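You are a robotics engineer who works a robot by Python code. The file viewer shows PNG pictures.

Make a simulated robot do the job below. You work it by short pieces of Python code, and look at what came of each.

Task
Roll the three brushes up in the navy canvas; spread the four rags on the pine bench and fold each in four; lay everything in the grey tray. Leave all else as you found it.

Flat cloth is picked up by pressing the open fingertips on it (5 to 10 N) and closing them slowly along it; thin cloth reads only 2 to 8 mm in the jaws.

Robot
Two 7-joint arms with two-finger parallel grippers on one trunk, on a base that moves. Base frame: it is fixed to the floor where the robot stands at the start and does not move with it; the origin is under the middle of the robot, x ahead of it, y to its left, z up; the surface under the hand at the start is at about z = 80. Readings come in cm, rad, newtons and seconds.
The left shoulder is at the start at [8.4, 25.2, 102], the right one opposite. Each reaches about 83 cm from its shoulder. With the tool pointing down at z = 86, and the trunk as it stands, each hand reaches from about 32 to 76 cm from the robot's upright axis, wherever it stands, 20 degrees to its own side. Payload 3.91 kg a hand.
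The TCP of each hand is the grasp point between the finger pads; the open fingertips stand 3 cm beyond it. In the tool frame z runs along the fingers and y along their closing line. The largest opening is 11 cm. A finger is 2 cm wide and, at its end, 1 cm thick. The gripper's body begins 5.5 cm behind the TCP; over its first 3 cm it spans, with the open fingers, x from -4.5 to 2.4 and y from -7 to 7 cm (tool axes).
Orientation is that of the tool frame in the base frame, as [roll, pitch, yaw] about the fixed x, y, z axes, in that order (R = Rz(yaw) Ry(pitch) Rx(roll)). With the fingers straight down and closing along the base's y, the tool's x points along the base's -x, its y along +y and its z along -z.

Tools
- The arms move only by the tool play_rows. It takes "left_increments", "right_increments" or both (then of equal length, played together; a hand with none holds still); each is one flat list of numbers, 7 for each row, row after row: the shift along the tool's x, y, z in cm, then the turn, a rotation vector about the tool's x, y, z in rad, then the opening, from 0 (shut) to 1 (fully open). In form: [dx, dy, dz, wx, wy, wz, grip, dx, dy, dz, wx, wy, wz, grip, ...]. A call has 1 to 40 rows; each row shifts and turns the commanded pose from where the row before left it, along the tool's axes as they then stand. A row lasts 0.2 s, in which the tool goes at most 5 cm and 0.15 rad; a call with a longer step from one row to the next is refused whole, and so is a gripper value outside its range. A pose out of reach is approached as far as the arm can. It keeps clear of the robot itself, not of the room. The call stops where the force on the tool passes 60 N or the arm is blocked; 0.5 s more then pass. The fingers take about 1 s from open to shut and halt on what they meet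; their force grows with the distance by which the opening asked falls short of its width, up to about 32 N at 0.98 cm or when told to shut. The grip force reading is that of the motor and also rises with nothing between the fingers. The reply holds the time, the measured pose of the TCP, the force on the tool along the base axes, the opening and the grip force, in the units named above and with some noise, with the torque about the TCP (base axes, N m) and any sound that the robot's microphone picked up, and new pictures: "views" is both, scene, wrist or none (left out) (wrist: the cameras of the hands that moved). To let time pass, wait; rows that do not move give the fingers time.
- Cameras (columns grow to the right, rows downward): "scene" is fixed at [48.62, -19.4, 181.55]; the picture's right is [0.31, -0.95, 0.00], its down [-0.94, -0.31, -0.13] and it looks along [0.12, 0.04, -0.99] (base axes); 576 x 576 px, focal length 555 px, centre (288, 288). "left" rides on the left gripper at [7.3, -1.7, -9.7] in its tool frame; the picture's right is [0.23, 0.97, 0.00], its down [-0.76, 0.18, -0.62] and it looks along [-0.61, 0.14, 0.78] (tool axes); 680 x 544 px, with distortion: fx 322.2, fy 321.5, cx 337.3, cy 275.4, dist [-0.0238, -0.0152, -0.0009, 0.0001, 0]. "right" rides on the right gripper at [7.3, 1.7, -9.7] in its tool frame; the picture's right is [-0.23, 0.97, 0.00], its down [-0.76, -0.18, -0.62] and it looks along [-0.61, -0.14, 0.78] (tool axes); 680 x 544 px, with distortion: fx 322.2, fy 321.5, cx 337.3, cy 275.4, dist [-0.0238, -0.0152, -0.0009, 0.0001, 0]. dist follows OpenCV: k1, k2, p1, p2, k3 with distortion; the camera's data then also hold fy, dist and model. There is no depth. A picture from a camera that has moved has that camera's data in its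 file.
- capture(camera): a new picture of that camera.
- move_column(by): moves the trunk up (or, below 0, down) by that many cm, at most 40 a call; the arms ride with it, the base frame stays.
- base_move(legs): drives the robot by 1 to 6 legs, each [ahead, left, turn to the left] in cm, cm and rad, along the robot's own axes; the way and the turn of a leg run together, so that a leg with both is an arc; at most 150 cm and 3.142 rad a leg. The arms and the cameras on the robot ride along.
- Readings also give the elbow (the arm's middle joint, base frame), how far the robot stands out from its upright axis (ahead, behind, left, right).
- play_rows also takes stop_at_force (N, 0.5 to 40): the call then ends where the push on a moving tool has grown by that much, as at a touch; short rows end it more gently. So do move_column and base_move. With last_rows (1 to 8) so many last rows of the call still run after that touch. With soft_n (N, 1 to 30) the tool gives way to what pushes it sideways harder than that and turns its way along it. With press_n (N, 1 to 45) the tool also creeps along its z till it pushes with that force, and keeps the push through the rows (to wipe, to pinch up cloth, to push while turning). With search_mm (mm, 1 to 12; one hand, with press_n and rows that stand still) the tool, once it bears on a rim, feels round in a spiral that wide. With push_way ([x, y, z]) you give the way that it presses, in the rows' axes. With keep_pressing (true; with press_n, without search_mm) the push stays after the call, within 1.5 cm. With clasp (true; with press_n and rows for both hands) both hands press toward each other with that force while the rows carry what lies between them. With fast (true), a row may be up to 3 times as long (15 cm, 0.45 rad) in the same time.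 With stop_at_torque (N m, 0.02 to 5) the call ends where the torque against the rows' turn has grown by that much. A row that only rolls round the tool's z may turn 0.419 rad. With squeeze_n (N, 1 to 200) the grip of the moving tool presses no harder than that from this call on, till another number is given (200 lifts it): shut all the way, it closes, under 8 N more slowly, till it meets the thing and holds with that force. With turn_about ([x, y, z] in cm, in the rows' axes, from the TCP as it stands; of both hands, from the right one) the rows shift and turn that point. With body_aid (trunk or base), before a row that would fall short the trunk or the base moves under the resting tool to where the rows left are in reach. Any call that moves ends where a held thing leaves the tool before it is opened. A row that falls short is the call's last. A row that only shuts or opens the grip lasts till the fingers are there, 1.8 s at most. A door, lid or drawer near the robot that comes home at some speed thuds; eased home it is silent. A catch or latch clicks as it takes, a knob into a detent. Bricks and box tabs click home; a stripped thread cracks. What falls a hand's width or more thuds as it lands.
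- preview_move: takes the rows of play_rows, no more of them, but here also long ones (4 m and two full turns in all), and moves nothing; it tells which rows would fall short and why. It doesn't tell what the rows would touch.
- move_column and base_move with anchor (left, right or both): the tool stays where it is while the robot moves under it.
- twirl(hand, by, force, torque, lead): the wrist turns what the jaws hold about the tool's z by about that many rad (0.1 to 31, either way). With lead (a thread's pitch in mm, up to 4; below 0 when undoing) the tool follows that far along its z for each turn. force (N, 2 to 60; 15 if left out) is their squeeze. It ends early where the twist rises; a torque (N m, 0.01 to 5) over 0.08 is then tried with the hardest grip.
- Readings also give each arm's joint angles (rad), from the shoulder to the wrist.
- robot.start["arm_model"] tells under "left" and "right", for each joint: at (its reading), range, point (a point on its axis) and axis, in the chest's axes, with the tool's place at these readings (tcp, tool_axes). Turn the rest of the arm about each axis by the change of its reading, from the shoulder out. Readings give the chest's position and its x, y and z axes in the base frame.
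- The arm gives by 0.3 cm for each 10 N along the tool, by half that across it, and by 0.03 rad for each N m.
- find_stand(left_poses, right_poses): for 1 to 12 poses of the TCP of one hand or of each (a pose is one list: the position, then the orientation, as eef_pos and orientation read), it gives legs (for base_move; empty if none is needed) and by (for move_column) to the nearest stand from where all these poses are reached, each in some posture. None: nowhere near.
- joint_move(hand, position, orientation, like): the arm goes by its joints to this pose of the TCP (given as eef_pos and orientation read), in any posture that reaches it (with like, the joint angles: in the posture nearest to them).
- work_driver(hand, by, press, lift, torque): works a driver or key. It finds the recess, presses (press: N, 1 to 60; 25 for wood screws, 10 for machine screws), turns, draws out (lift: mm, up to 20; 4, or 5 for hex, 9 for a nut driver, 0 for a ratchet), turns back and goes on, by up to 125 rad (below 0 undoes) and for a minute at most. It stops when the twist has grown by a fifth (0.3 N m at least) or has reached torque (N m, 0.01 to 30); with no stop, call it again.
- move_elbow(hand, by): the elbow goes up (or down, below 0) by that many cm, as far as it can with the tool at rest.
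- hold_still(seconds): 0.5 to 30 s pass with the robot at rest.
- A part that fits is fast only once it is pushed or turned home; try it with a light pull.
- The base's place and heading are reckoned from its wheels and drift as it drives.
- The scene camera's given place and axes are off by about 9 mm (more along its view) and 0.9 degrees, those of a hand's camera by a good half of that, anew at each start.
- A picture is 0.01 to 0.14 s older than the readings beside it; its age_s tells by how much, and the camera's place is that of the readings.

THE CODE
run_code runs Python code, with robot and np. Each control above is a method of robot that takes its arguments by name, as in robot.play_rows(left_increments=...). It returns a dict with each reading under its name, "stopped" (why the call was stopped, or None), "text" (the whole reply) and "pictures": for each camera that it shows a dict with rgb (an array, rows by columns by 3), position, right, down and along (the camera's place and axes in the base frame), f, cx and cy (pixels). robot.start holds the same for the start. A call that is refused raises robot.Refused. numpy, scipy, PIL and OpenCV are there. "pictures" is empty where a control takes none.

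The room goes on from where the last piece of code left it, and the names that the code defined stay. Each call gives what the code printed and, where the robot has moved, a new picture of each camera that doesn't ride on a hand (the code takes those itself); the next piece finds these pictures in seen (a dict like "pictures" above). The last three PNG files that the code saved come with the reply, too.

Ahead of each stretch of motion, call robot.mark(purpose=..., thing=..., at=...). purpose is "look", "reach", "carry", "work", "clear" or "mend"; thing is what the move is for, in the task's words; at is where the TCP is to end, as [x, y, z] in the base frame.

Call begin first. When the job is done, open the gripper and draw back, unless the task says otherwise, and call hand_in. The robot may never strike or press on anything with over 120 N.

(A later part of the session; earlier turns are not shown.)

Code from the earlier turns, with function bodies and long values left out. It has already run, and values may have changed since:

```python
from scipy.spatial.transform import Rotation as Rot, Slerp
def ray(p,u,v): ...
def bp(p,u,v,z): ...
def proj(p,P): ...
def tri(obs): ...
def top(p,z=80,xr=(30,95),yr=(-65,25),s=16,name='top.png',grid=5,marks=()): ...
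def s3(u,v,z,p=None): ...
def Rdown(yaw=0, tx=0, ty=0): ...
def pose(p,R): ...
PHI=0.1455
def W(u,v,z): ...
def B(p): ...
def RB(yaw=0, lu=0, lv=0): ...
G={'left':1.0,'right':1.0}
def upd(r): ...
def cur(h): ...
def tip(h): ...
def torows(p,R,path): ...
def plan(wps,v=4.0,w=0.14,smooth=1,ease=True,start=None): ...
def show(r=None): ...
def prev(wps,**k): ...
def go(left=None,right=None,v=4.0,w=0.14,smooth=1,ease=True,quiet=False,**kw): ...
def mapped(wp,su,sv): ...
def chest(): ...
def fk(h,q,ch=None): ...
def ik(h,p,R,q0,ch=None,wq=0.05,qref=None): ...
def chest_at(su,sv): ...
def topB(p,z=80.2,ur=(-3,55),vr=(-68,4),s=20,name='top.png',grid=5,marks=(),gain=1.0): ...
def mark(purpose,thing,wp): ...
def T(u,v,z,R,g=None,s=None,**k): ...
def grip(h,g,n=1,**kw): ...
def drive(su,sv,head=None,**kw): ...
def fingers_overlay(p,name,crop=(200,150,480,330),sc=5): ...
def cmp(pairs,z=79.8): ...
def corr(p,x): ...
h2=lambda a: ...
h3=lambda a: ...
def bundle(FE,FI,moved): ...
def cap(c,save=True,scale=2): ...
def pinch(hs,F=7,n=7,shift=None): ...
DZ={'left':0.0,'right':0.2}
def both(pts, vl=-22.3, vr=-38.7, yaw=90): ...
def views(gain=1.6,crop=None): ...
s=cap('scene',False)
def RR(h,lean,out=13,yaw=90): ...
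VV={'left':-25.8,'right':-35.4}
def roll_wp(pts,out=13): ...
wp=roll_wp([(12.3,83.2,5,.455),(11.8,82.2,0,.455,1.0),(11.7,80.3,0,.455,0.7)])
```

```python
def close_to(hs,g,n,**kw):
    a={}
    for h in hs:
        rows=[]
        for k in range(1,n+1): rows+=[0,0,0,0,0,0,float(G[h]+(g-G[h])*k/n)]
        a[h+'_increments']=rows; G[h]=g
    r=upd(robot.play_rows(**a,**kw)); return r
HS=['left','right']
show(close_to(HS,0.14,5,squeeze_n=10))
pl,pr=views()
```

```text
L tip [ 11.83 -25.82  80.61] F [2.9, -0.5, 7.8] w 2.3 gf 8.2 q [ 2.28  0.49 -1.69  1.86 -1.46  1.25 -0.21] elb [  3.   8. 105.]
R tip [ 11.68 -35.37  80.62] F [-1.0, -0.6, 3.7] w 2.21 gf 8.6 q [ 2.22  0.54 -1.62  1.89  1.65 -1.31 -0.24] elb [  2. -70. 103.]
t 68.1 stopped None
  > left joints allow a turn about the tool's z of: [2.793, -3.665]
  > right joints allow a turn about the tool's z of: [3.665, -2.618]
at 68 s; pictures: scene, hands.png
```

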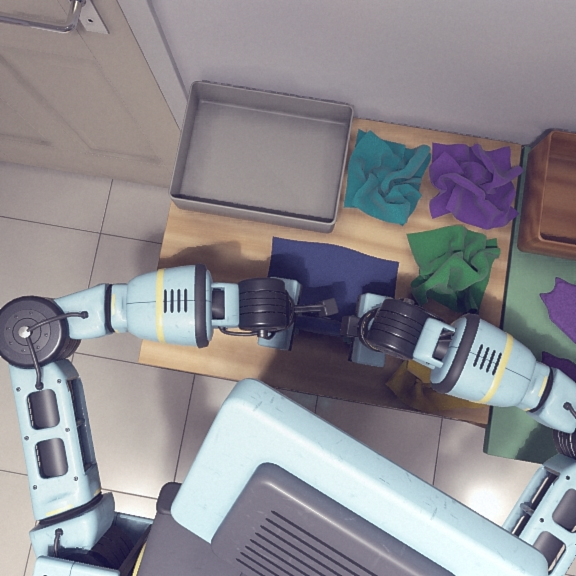

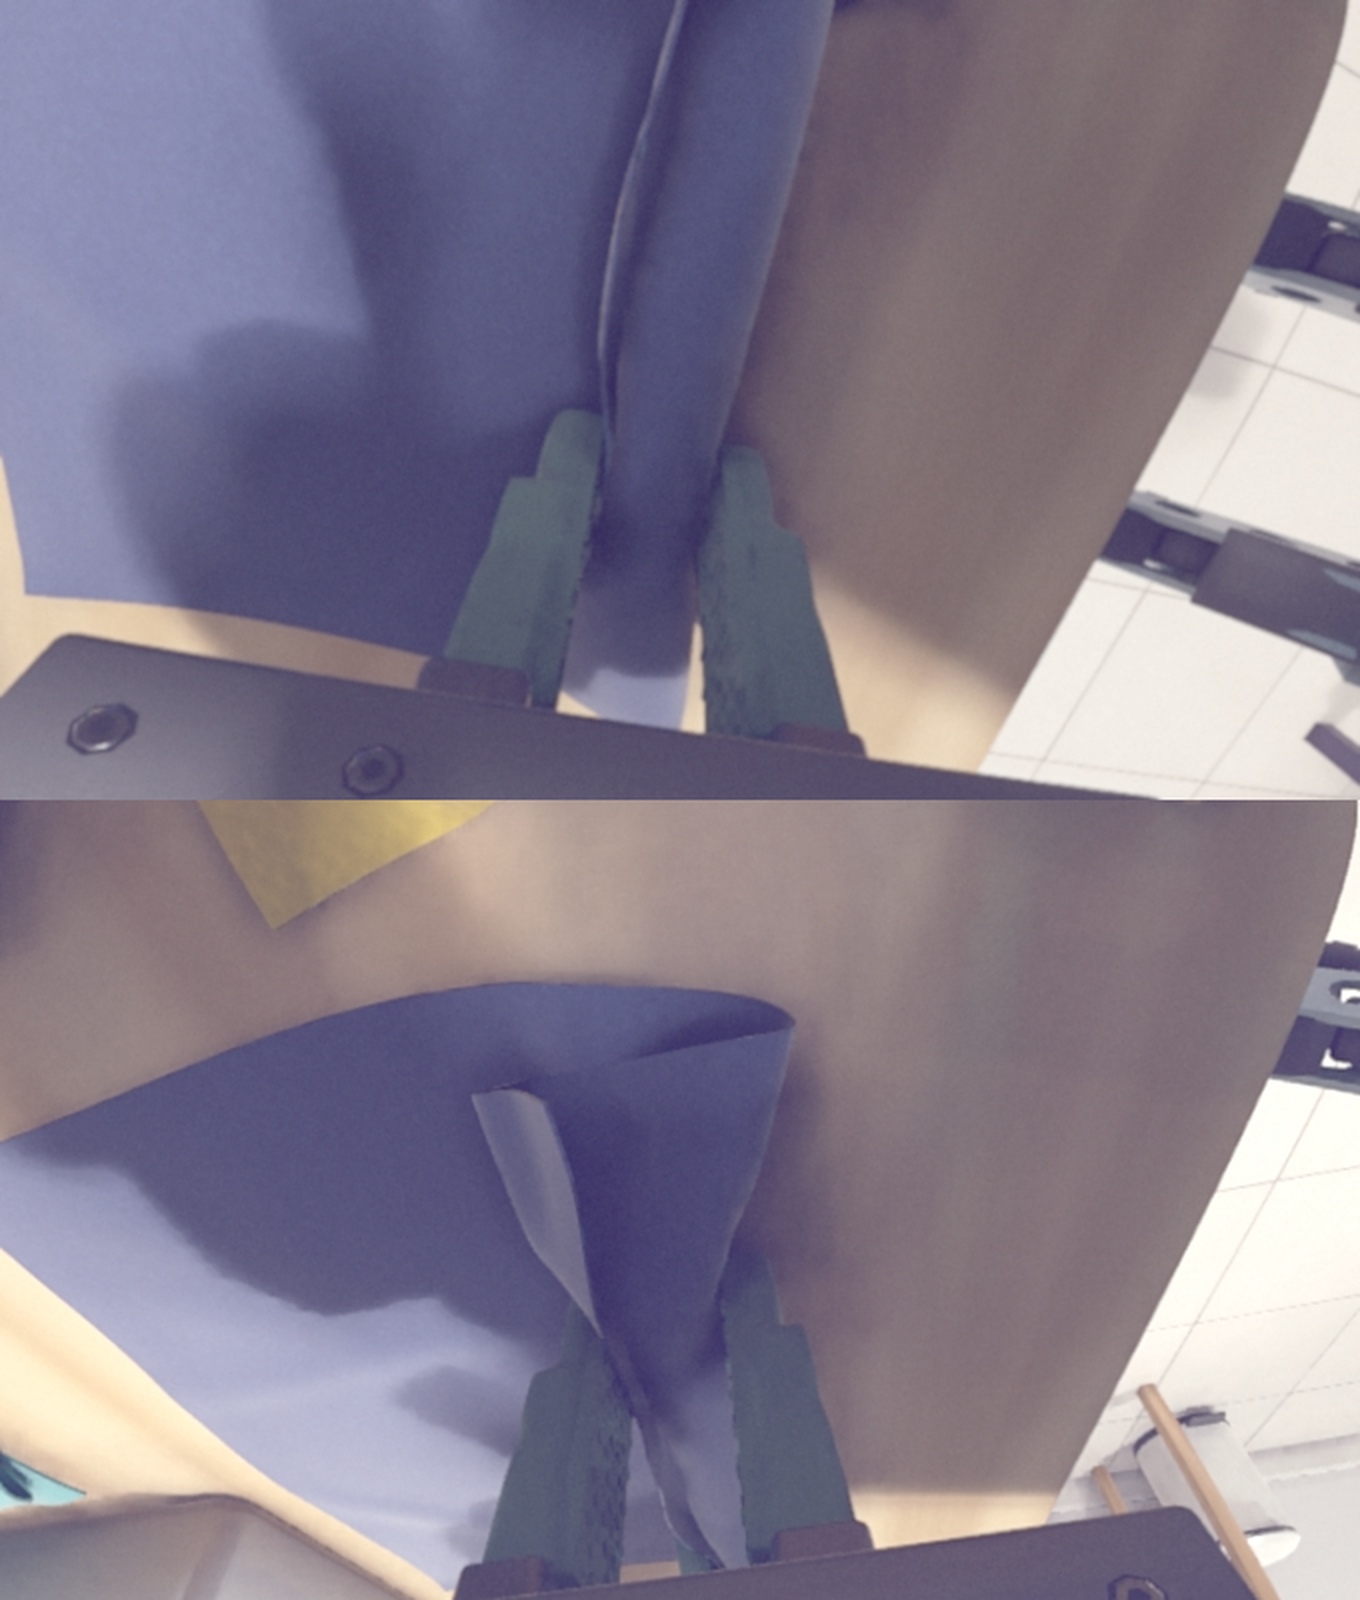

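```python
def RW(h,cu,cz,lean,g,d=0.6,out=13,**k):
    # roll axis at (cu,cz); fingertips reach d beyond it
    t=np.radians(lean); return T(cu-d*np.sin(t),VV[h],cz+DZ[h]-d*np.cos(t),RR(h,lean,out),g,**k)
GC=1.95/11
DZ['right']=0.1
wp={h:[RW(h,11.7,81.7,6,GC),RW(h,11.3,82.6,28,GC),RW(h,10.5,83.2,60,GC)] for h in HS}
print(prev(wp))
w2={h:wp[h]+[RW(h,10.5,83.2,5,.35,-0.8),RW(h,10.5,83.2,-50,GC)] for h in HS}
print(prev(w2))
w3={'left':wp['left']+[RW('left',10.5,83.2,5,.35,-0.8),RW('left',10.5,83.2,-50,GC)]*1+[RW('left',10.5,83.2,60,GC)],'right':wp['right']+[None,None,RW('right',10.5,83.2,-50,GC)]}
print(prev(w3))
```

```text
every row is in reach
every row is in reach
every row is in reach
at 71 s; pictures: scene
```

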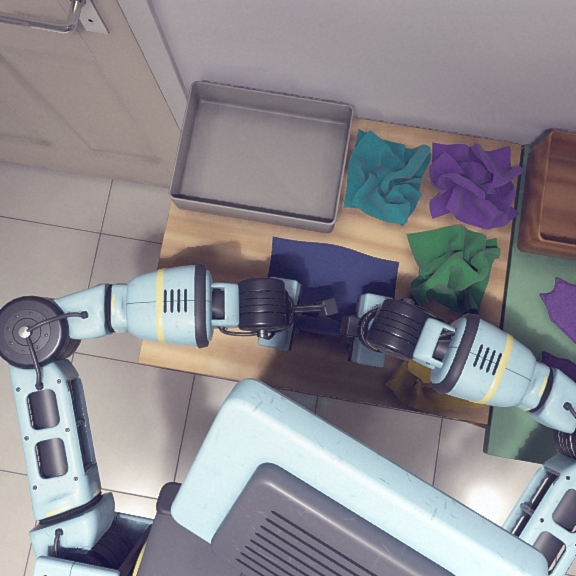

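```python
for h in HS: G[h]=GC
mark('work','navy canvas',wp['left'][-1])
go(**wp,v=1.0,w=0.11,squeeze_n=14)
pl,pr=views()
s=cap('scene',False); topB(s,82,(-2,30),(-48,-12),30,gain=1.5,marks=[tip('left'),tip('right')]);
```

```text
L tip [ 11.16 -25.75  81.36] F [0.1, 0.7, 0.6] w 1.97 gf 0.1 q [ 2.21  0.41 -1.63  1.58 -1.13  1.46 -0.4 ] elb [  4.   6. 103.]
R tip [ 11.26 -35.42  81.65] F [0.2, 0.1, 0.0] w 1.96 gf 0.0 q [ 2.16  0.46 -1.55  1.6   1.97 -1.51 -0.39] elb [  3. -67. 102.]
t 72.1 stopped stopped in row 5 (right hand): the held thing left the tool; the commanded pose is now the measured one
  > left joints allow a turn about the tool's z of: [2.618, -4.014]
  > right joints allow a turn about the tool's z of: [3.84, -2.618]
  > stopped in row 5 (right hand): the held thing left the tool; the commanded pose is now the measured one
at 73 s; pictures: scene, hands.png, top.png
```

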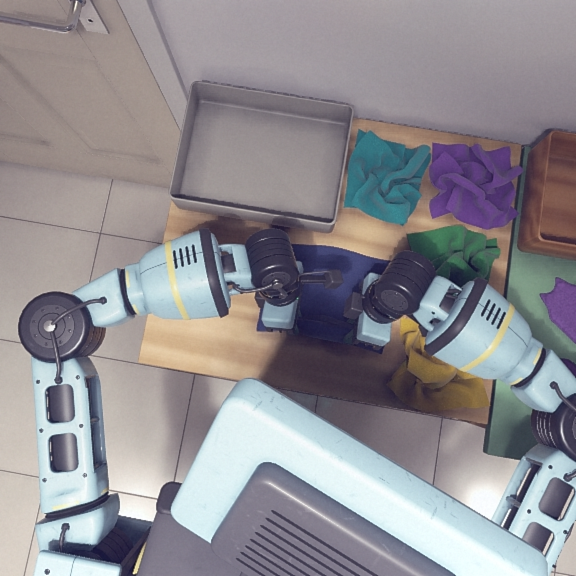

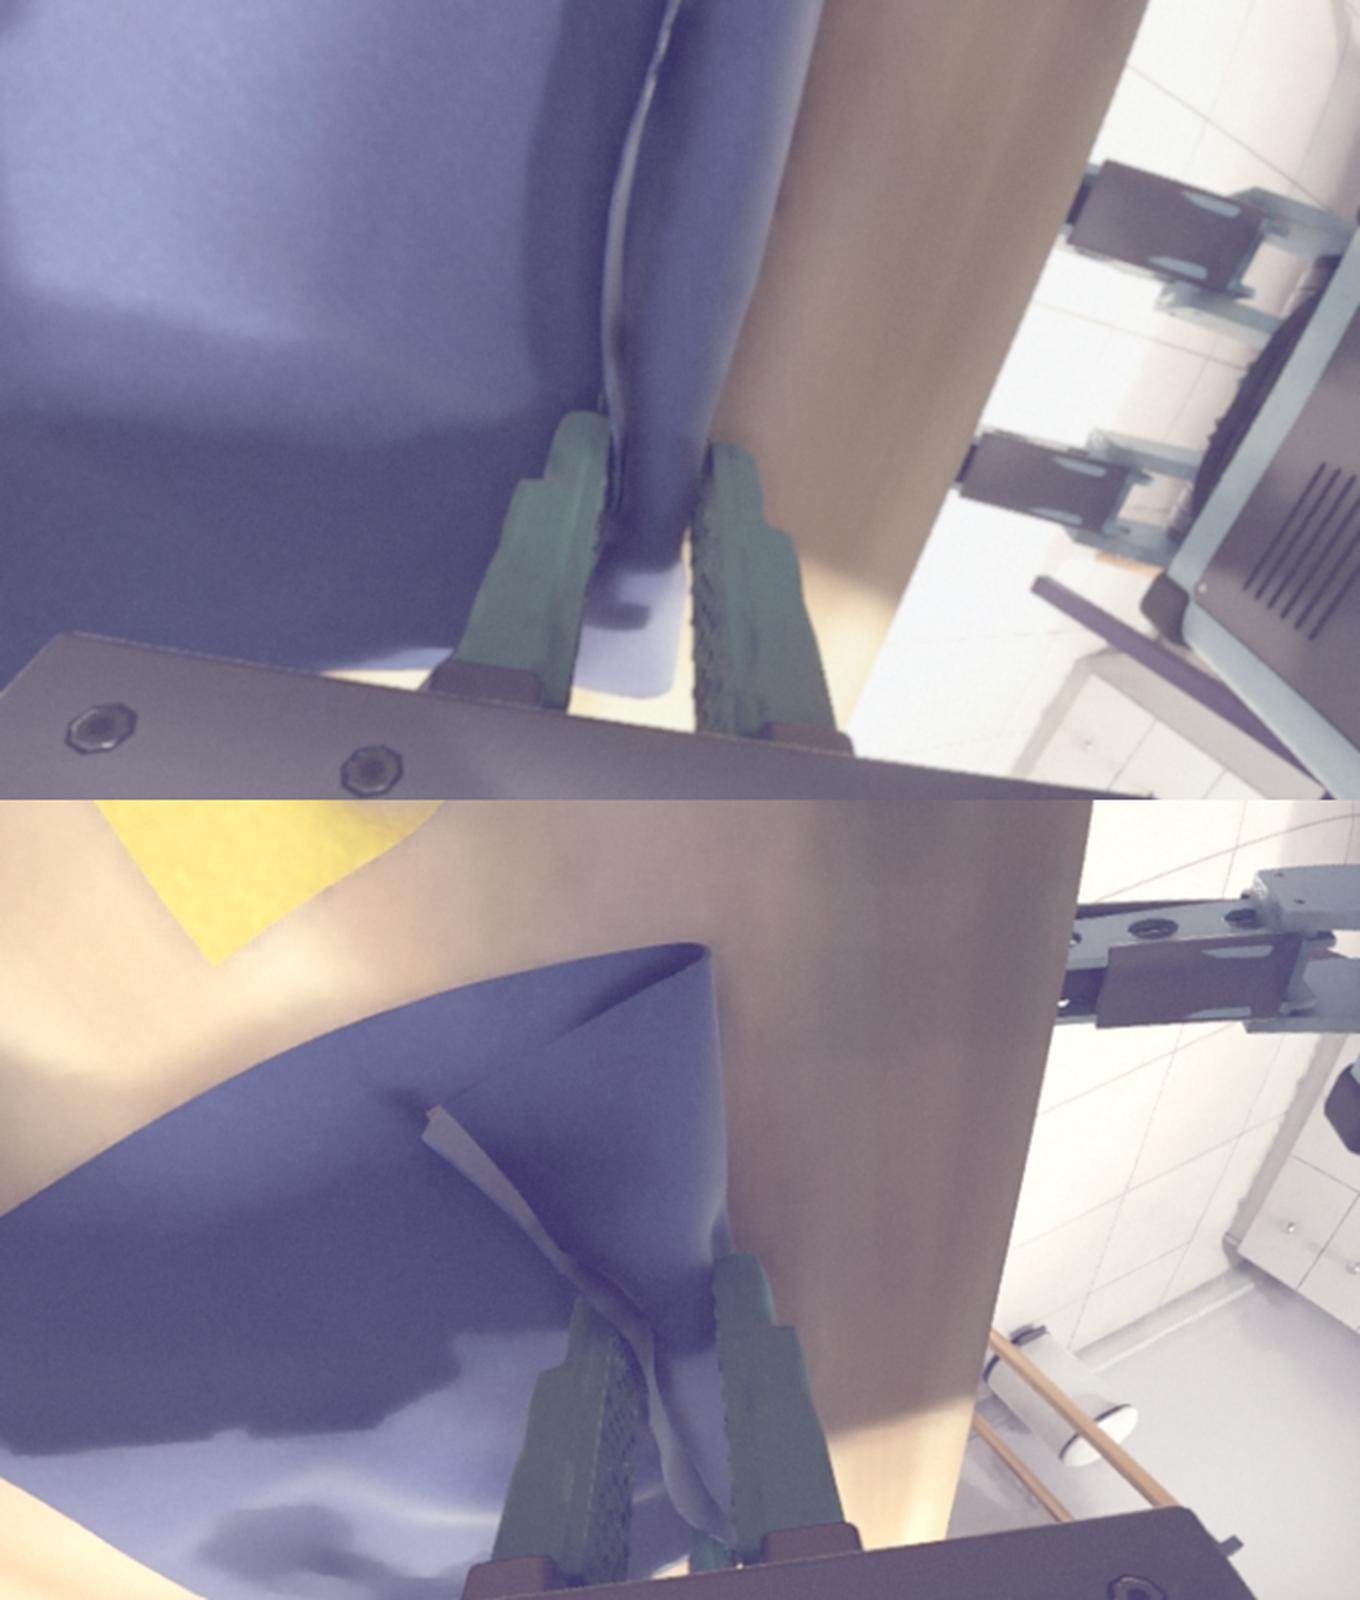

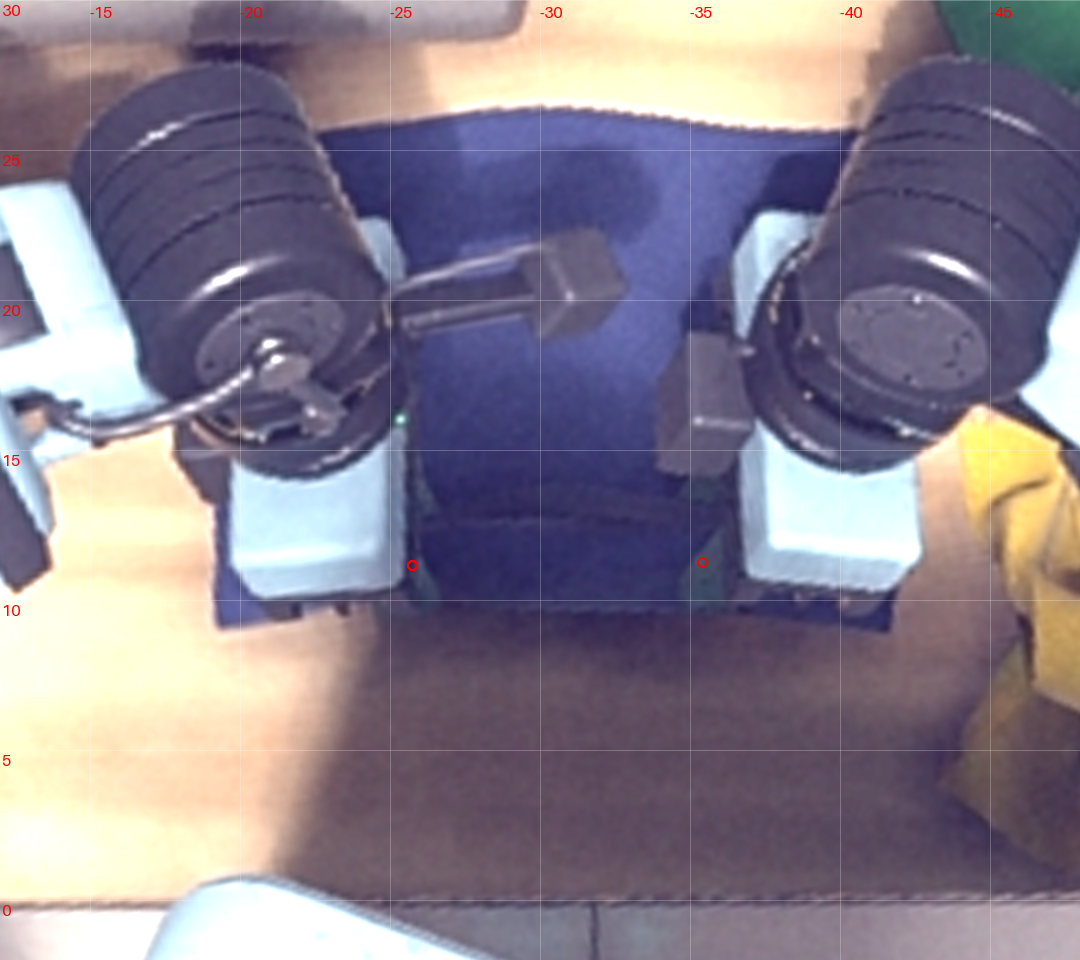

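```python
wp={h:[T(11.5,VV[h],81.9+DZ[h],RR(h,8),0.33),T(11.7,VV[h],82.2+DZ[h],RR(h,0),0.455)] for h in HS}
mark('mend','navy canvas',T(11.7,VV['left'],80.05,RR('left',0)))
go(**wp,v=1.0,w=0.1,squeeze_n=200)
pl,pr=views()
s=cap('scene',False); topB(s,80.5,(-2,30),(-48,-12),30,gain=2,marks=[tip('left'),tip('right')])
topB(pl,80.6,(4,22),(-38,-16),45,name='top2.png',gain=1.7,marks=[tip('left')]);
```

```text
L tip [ 11.69 -25.83  82.27] F [-0.3, 0.6, 0.6] w 5.03 gf 0.0 q [ 2.29  0.5  -1.66  1.87 -1.43  1.29 -0.22] elb [  2.   9. 105.]
R tip [ 11.65 -35.41  82.31] F [0.2, 0.0, 0.0] w 5.05 gf 0.0 q [ 2.22  0.55 -1.57  1.89  1.67 -1.36 -0.23] elb [  2. -70. 103.]
t 74.6 stopped None
  > left joints allow a turn about the tool's z of: [2.793, -3.665]
  > right joints allow a turn about the tool's z of: [3.665, -2.793]
at 75 s; pictures: scene, hands.png, top.png, top2.png
```

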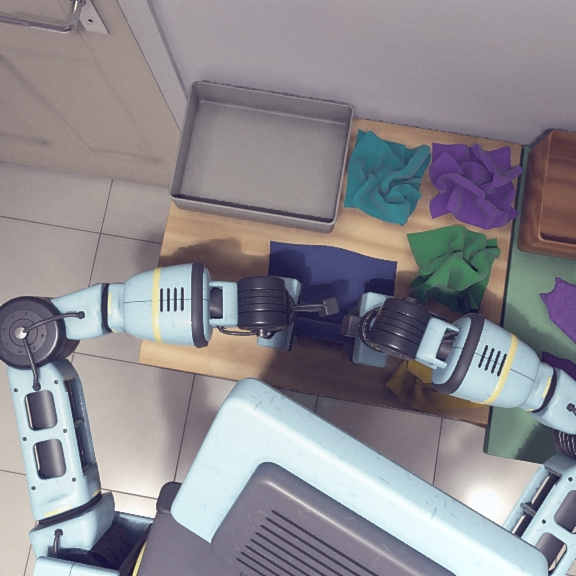

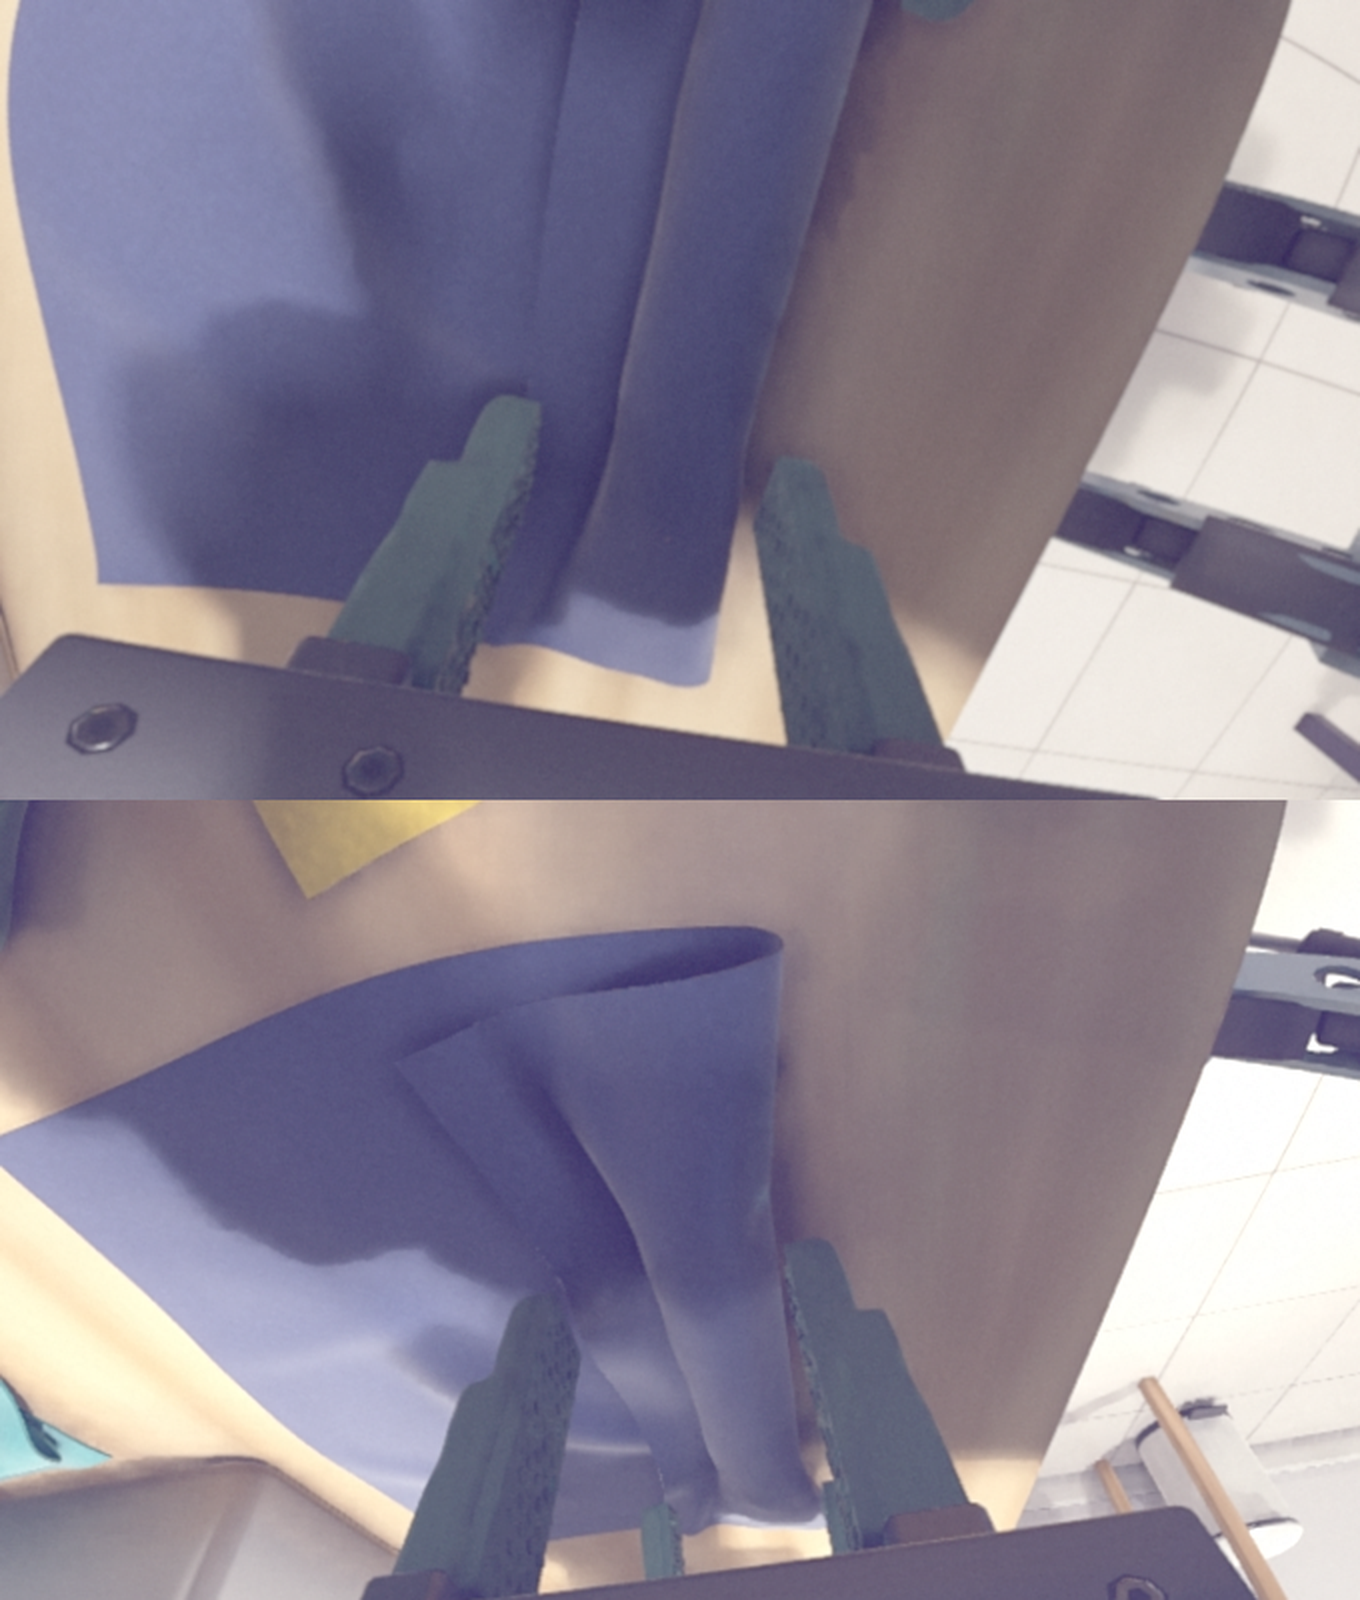

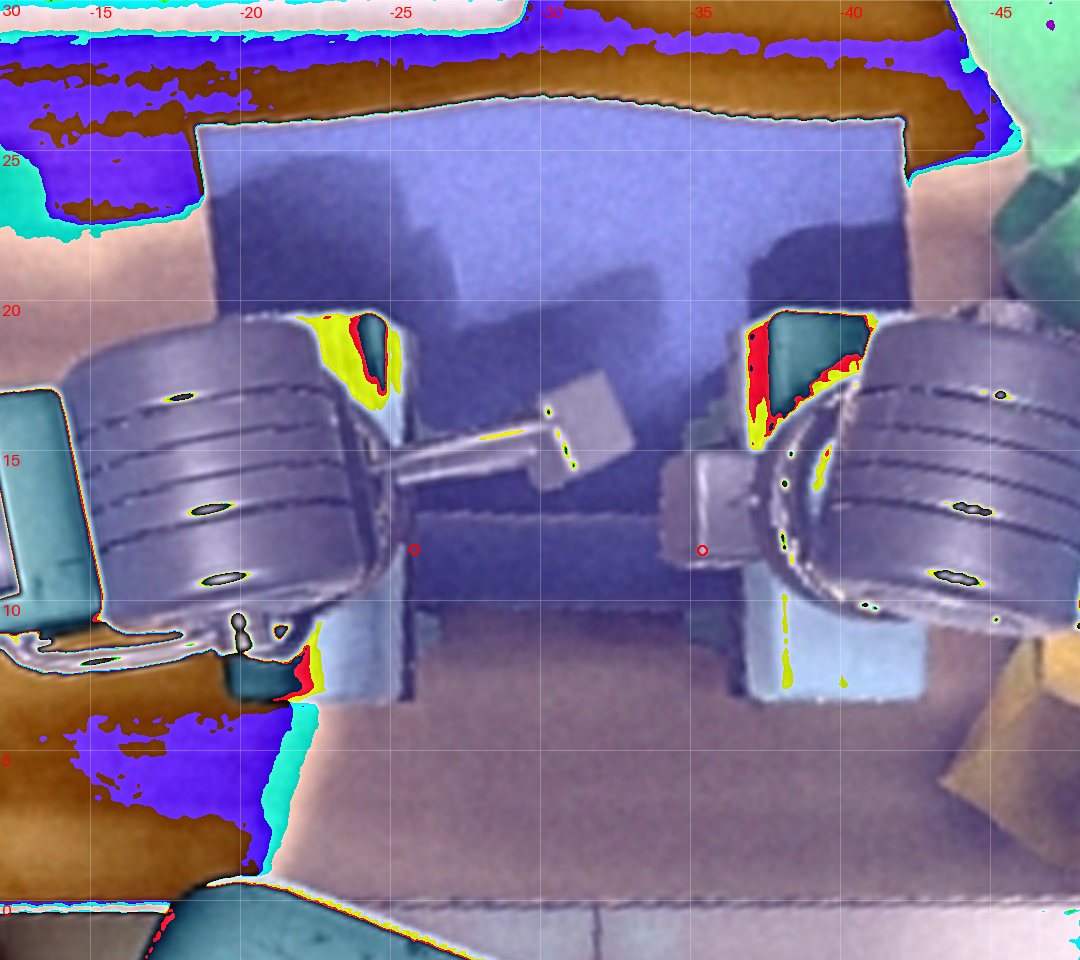

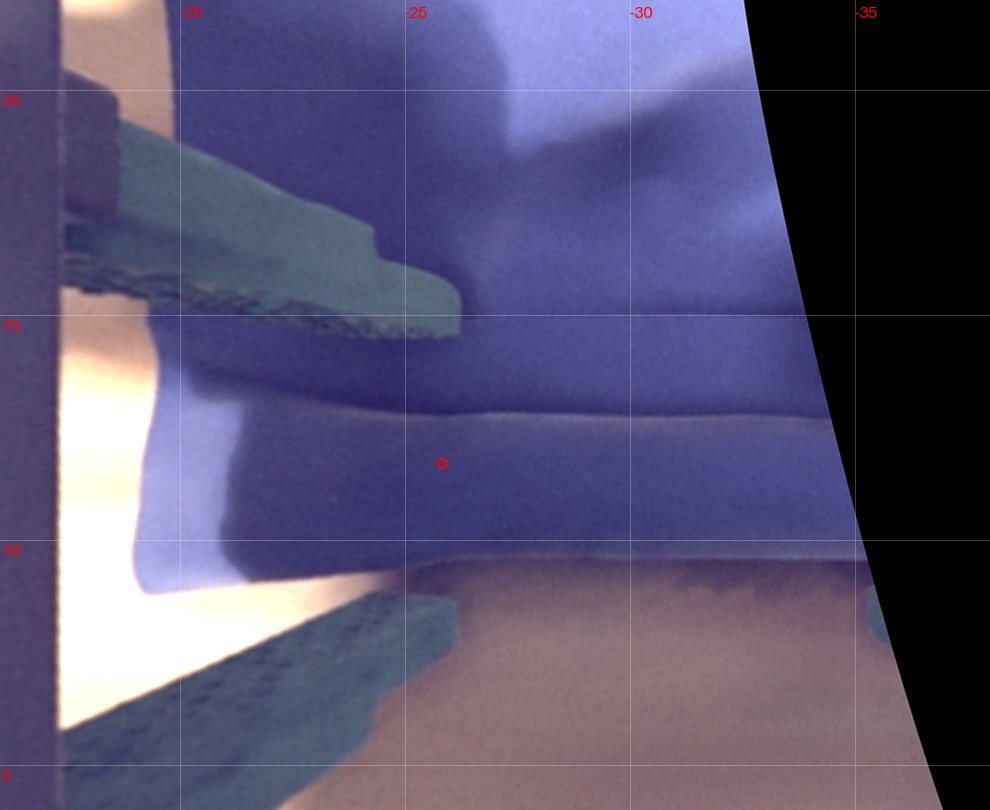

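```python
wp={h:[T(11.15,VV[h],81.3+DZ[h],RR(h,0),0.37),T(11.15,VV[h],80.2+DZ[h],RR(h,0),0.37,s=0.6)] for h in HS}
go(**wp,v=1.0,w=0.1,quiet=True)
def press(hs,F,n=3,way=None):
    kw={}
    if way is not None: kw['push_way']=way
    r=upd(robot.play_rows(**{h+'_increments':[0,0,0,0,0,0,float(G[h])]*n for h in hs},press_n=F,**kw)); return r
show(press(HS,4,4))
show(close_to(HS,2.9/11,2))
show(close_to(HS,2.3/11,2))
pl,pr=views()
```

```text
L tip [ 11.13 -25.8   80.06] F [0.0, 0.8, 4.5] w 4.07 gf 0.1 q [ 2.26  0.5  -1.68  1.89 -1.49  1.26 -0.19] elb [  3.   9. 104.]
R tip [ 11.15 -35.37  80.23] F [0.0, -0.7, 4.2] w 4.05 gf 0.0 q [ 2.2   0.55 -1.61  1.92  1.63 -1.32 -0.21] elb [  2. -70. 102.]
t 77.0 stopped None
  > left joints allow a turn about the tool's z of: [2.793, -3.142]
  > right joints allow a turn about the tool's z of: [3.142, -2.793]
L tip [ 11.13 -25.81  80.07] F [1.0, 0.5, 4.6] w 2.9 gf 1.3 q [ 2.26  0.5  -1.68  1.89 -1.49  1.26 -0.19] elb [  3.   9. 104.]
R tip [ 11.18 -35.33  80.23] F [0.4, -0.6, 4.4] w 2.67 gf 0.5 q [ 2.2   0.55 -1.61  1.92  1.62 -1.32 -0.21] elb [  2. -70. 102.]
t 78.3 stopped None
  > left joints allow a turn about the tool's z of: [2.793, -3.142]
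  > right joints allow a turn about the tool's z of: [3.142, -2.793]
L tip [ 11.17 -25.81  80.08] F [-0.2, 0.1, 4.5] w 2.38 gf 2.3 q [ 2.26  0.5  -1.68  1.89 -1.49  1.26 -0.19] elb [  2.   9. 104.]
R tip [ 11.17 -35.29  80.23] F [0.0, -0.7, 4.0] w 2.23 gf 4.1 q [ 2.2   0.55 -1.61  1.92  1.62 -1.32 -0.21] elb [  2. -70. 102.]
t 79.7 stopped None
  > left joints allow a turn about the tool's z of: [2.793, -3.142]
  > right joints allow a turn about the tool's z of: [3.142, -2.793]
at 80 s; pictures: scene, hands.png
```

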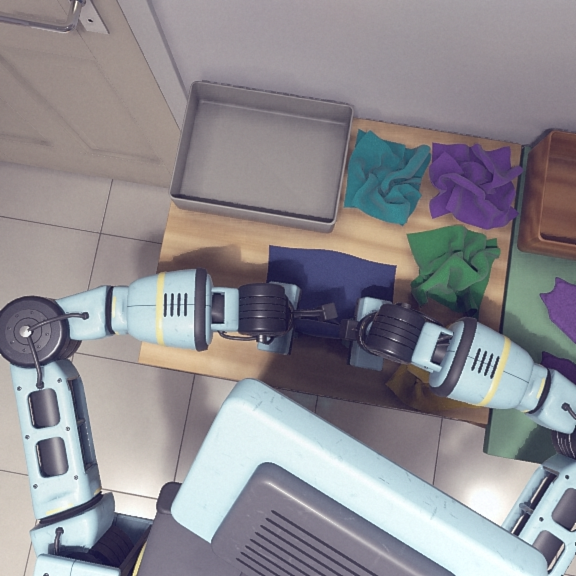

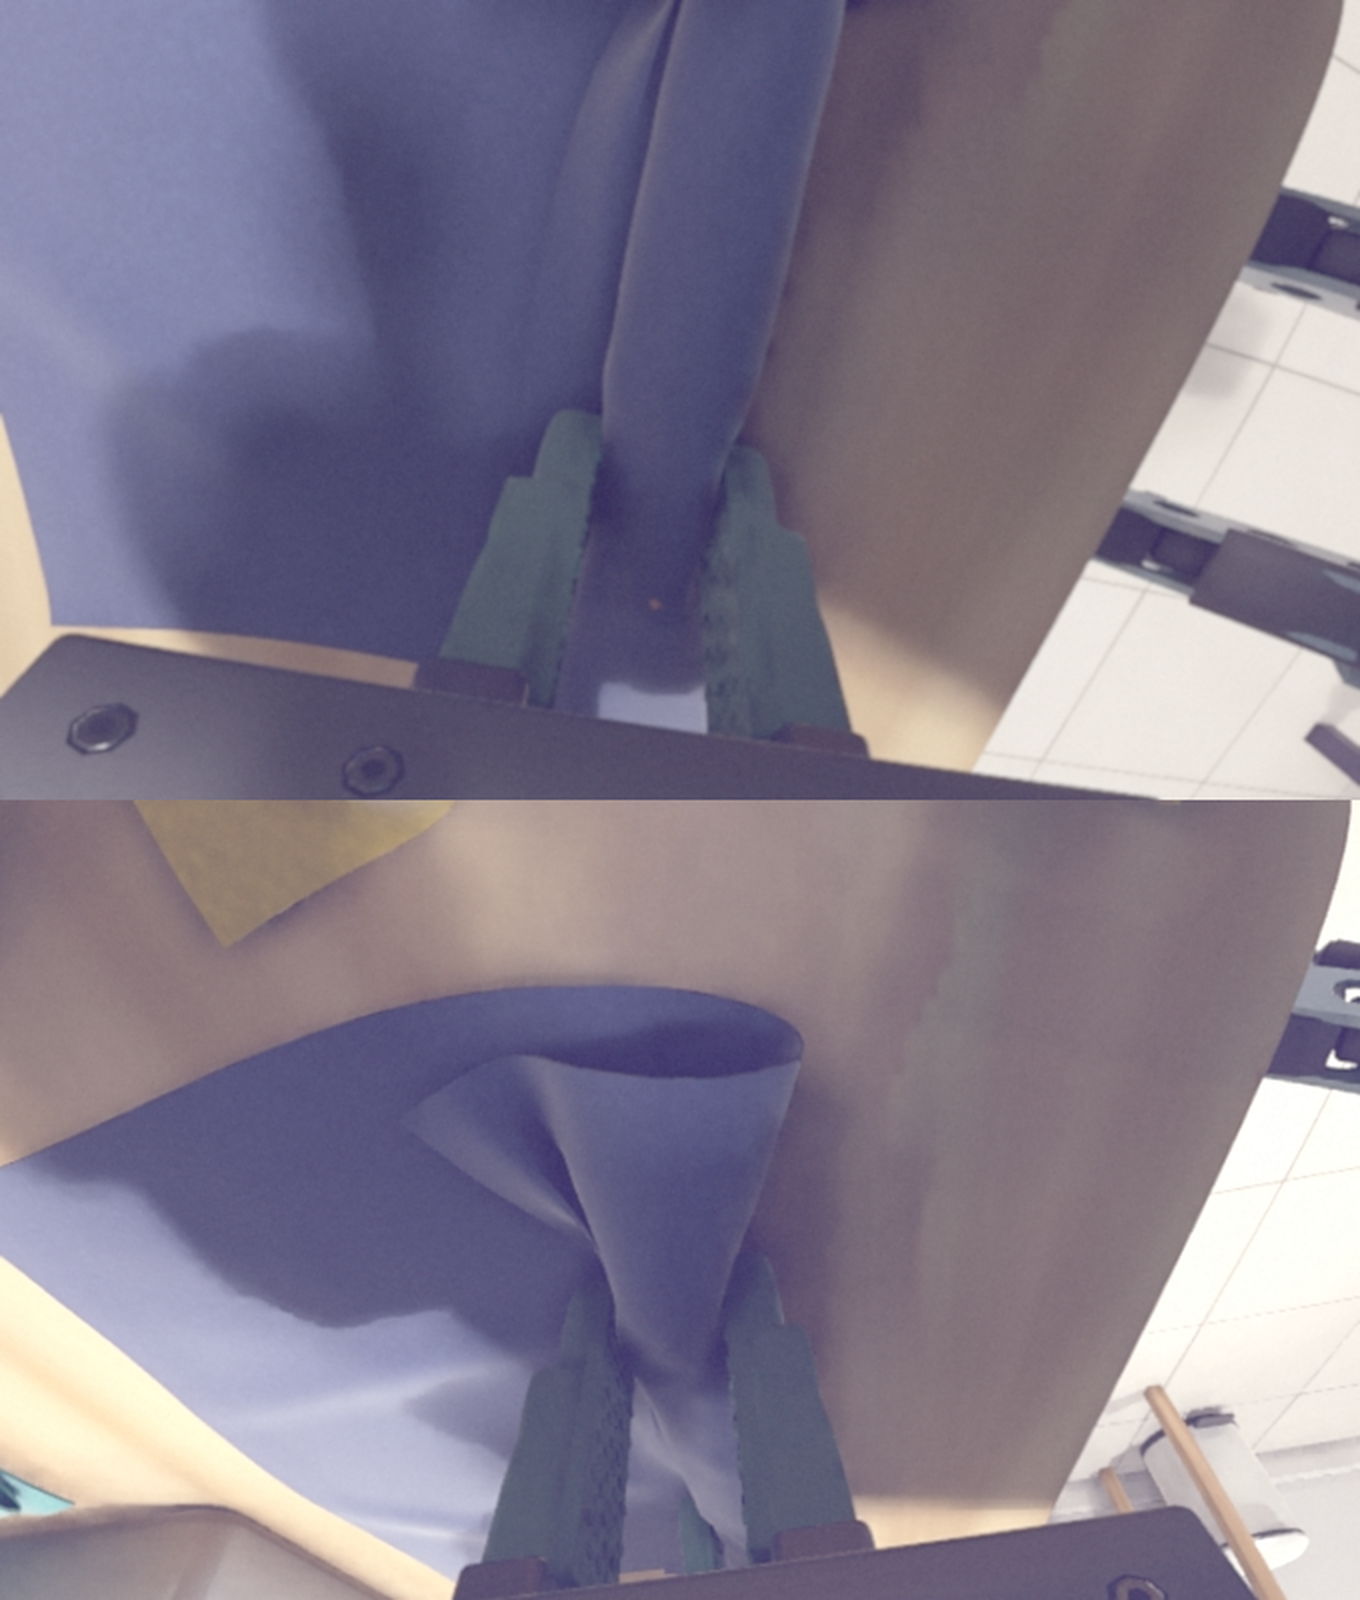

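```python
GH={'left':1.95/11,'right':1.8/11}
r=upd(robot.play_rows(left_increments=[0,0,0,0,0,0,GH['left']],right_increments=[0,0,0,0,0,0,GH['right']])); G.update(GH); show(r)
DZ['right']=0.17
wp={h:[RW(h,11.15,81.8,8,GH[h],d=0.8)] for h in HS}
mark('work','navy canvas',RW('left',10.5,83.2,60,0,d=0.8))
go(**wp,v=0.5,w=0.08)
pl,pr=views()
```

```text
L tip [ 10.96 -25.82  80.11] F [-1.3, 0.5, 5.7] w 2.16 gf 6.6 q [ 2.26  0.49 -1.68  1.89 -1.49  1.26 -0.18] elb [  3.   9. 104.]
R tip [ 10.96 -35.26  80.27] F [-4.2, -0.8, 4.7] w 2.05 gf 7.0 q [ 2.2   0.55 -1.6   1.91  1.64 -1.32 -0.21] elb [  2. -70. 102.]
t 80.2 stopped None
  > left joints allow a turn about the tool's z of: [2.793, -3.142]
  > right joints allow a turn about the tool's z of: [3.142, -2.793]
L tip [ 11.14 -25.84  80.74] F [-0.4, 0.0, 0.3] w 1.91 gf 0.0 q [ 2.24  0.47 -1.64  1.77 -1.33  1.33 -0.29] elb [  3.   8. 103.]
R tip [ 11.26 -35.51  80.93] F [0.0, 0.0, 0.1] w 1.75 gf 0.1 q [ 2.19  0.52 -1.57  1.8   1.77 -1.39 -0.29] elb [  2. -69. 102.]
t 81.8 stopped stopped in row 5 (left hand): the held thing left the tool; the commanded pose is now the measured one
  > left joints allow a turn about the tool's z of: [2.618, -3.84]
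  > right joints allow a turn about the tool's z of: [3.84, -2.618]
  > stopped in row 5 (left hand): the held thing left the tool; the commanded pose is now the measured one
at 82 s; pictures: scene, hands.png
```

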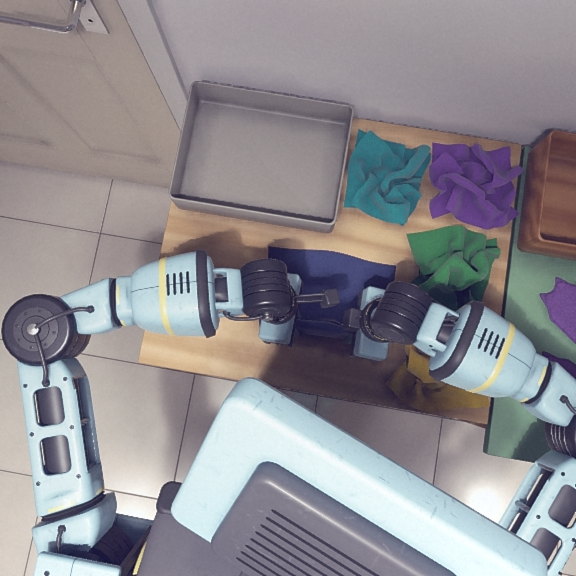

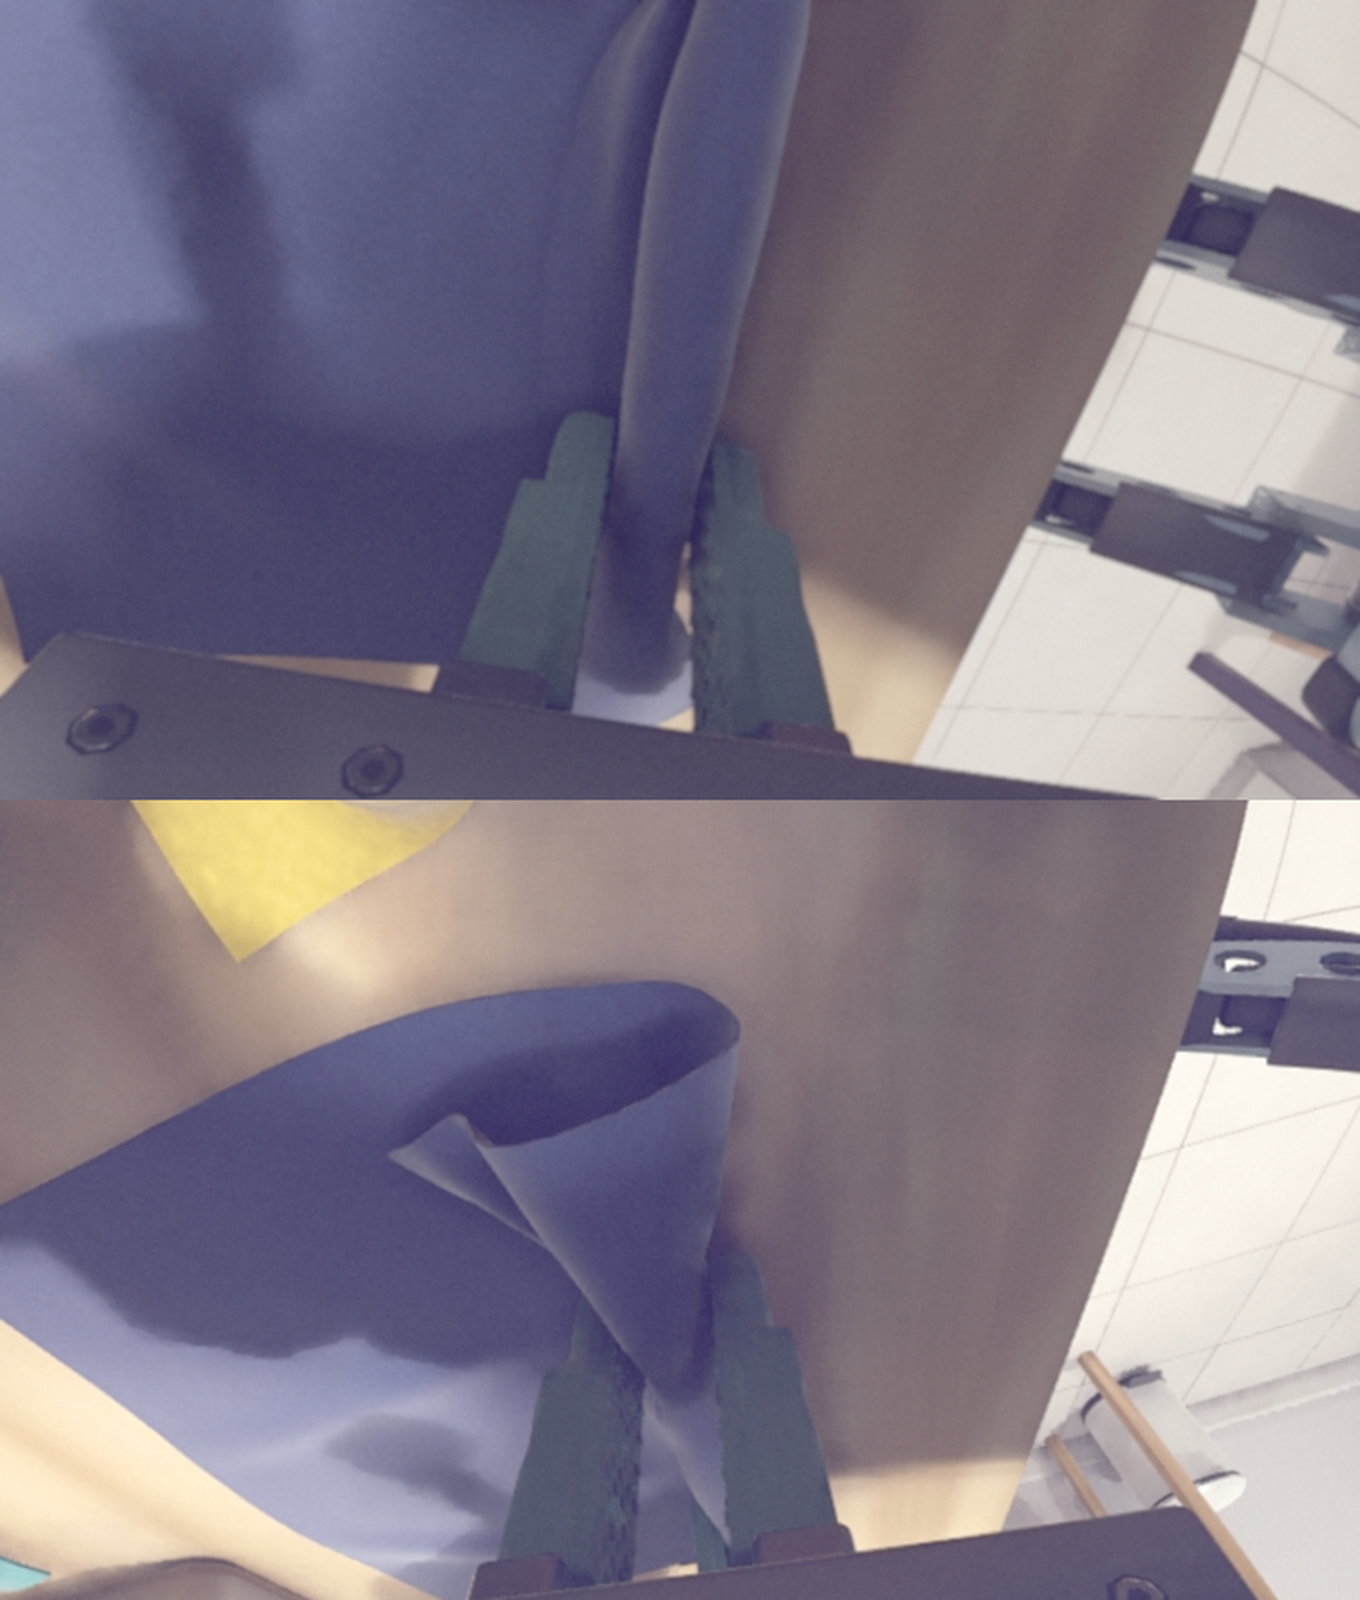

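```python
wp={h:[T(11.15,VV[h],80.12+DZ[h],RR(h,0),0.17)] for h in HS}
mark('mend','navy canvas',wp['left'][0])
go(**wp,v=0.4,w=0.08,smooth=0,quiet=True)
show(grip(HS,0.0,squeeze_n=14))
pl,pr=views()
```

```text
L tip [ 11.14 -25.77  80.18] F [0.3, 0.6, 0.3] w 1.38 gf 12.6 q [ 2.25  0.5  -1.67  1.89 -1.48  1.27 -0.19] elb [  2.   9. 104.]
R tip [ 11.11 -35.43  80.29] F [-0.2, -0.2, 1.9] w 1.22 gf 11.7 q [ 2.19  0.55 -1.59  1.92  1.63 -1.33 -0.21] elb [  2. -70. 102.]
t 83.8 stopped None
  > left joints allow a turn about the tool's z of: [2.793, -3.142]
  > right joints allow a turn about the tool's z of: [3.142, -2.793]
at 84 s; pictures: scene, hands.png
```

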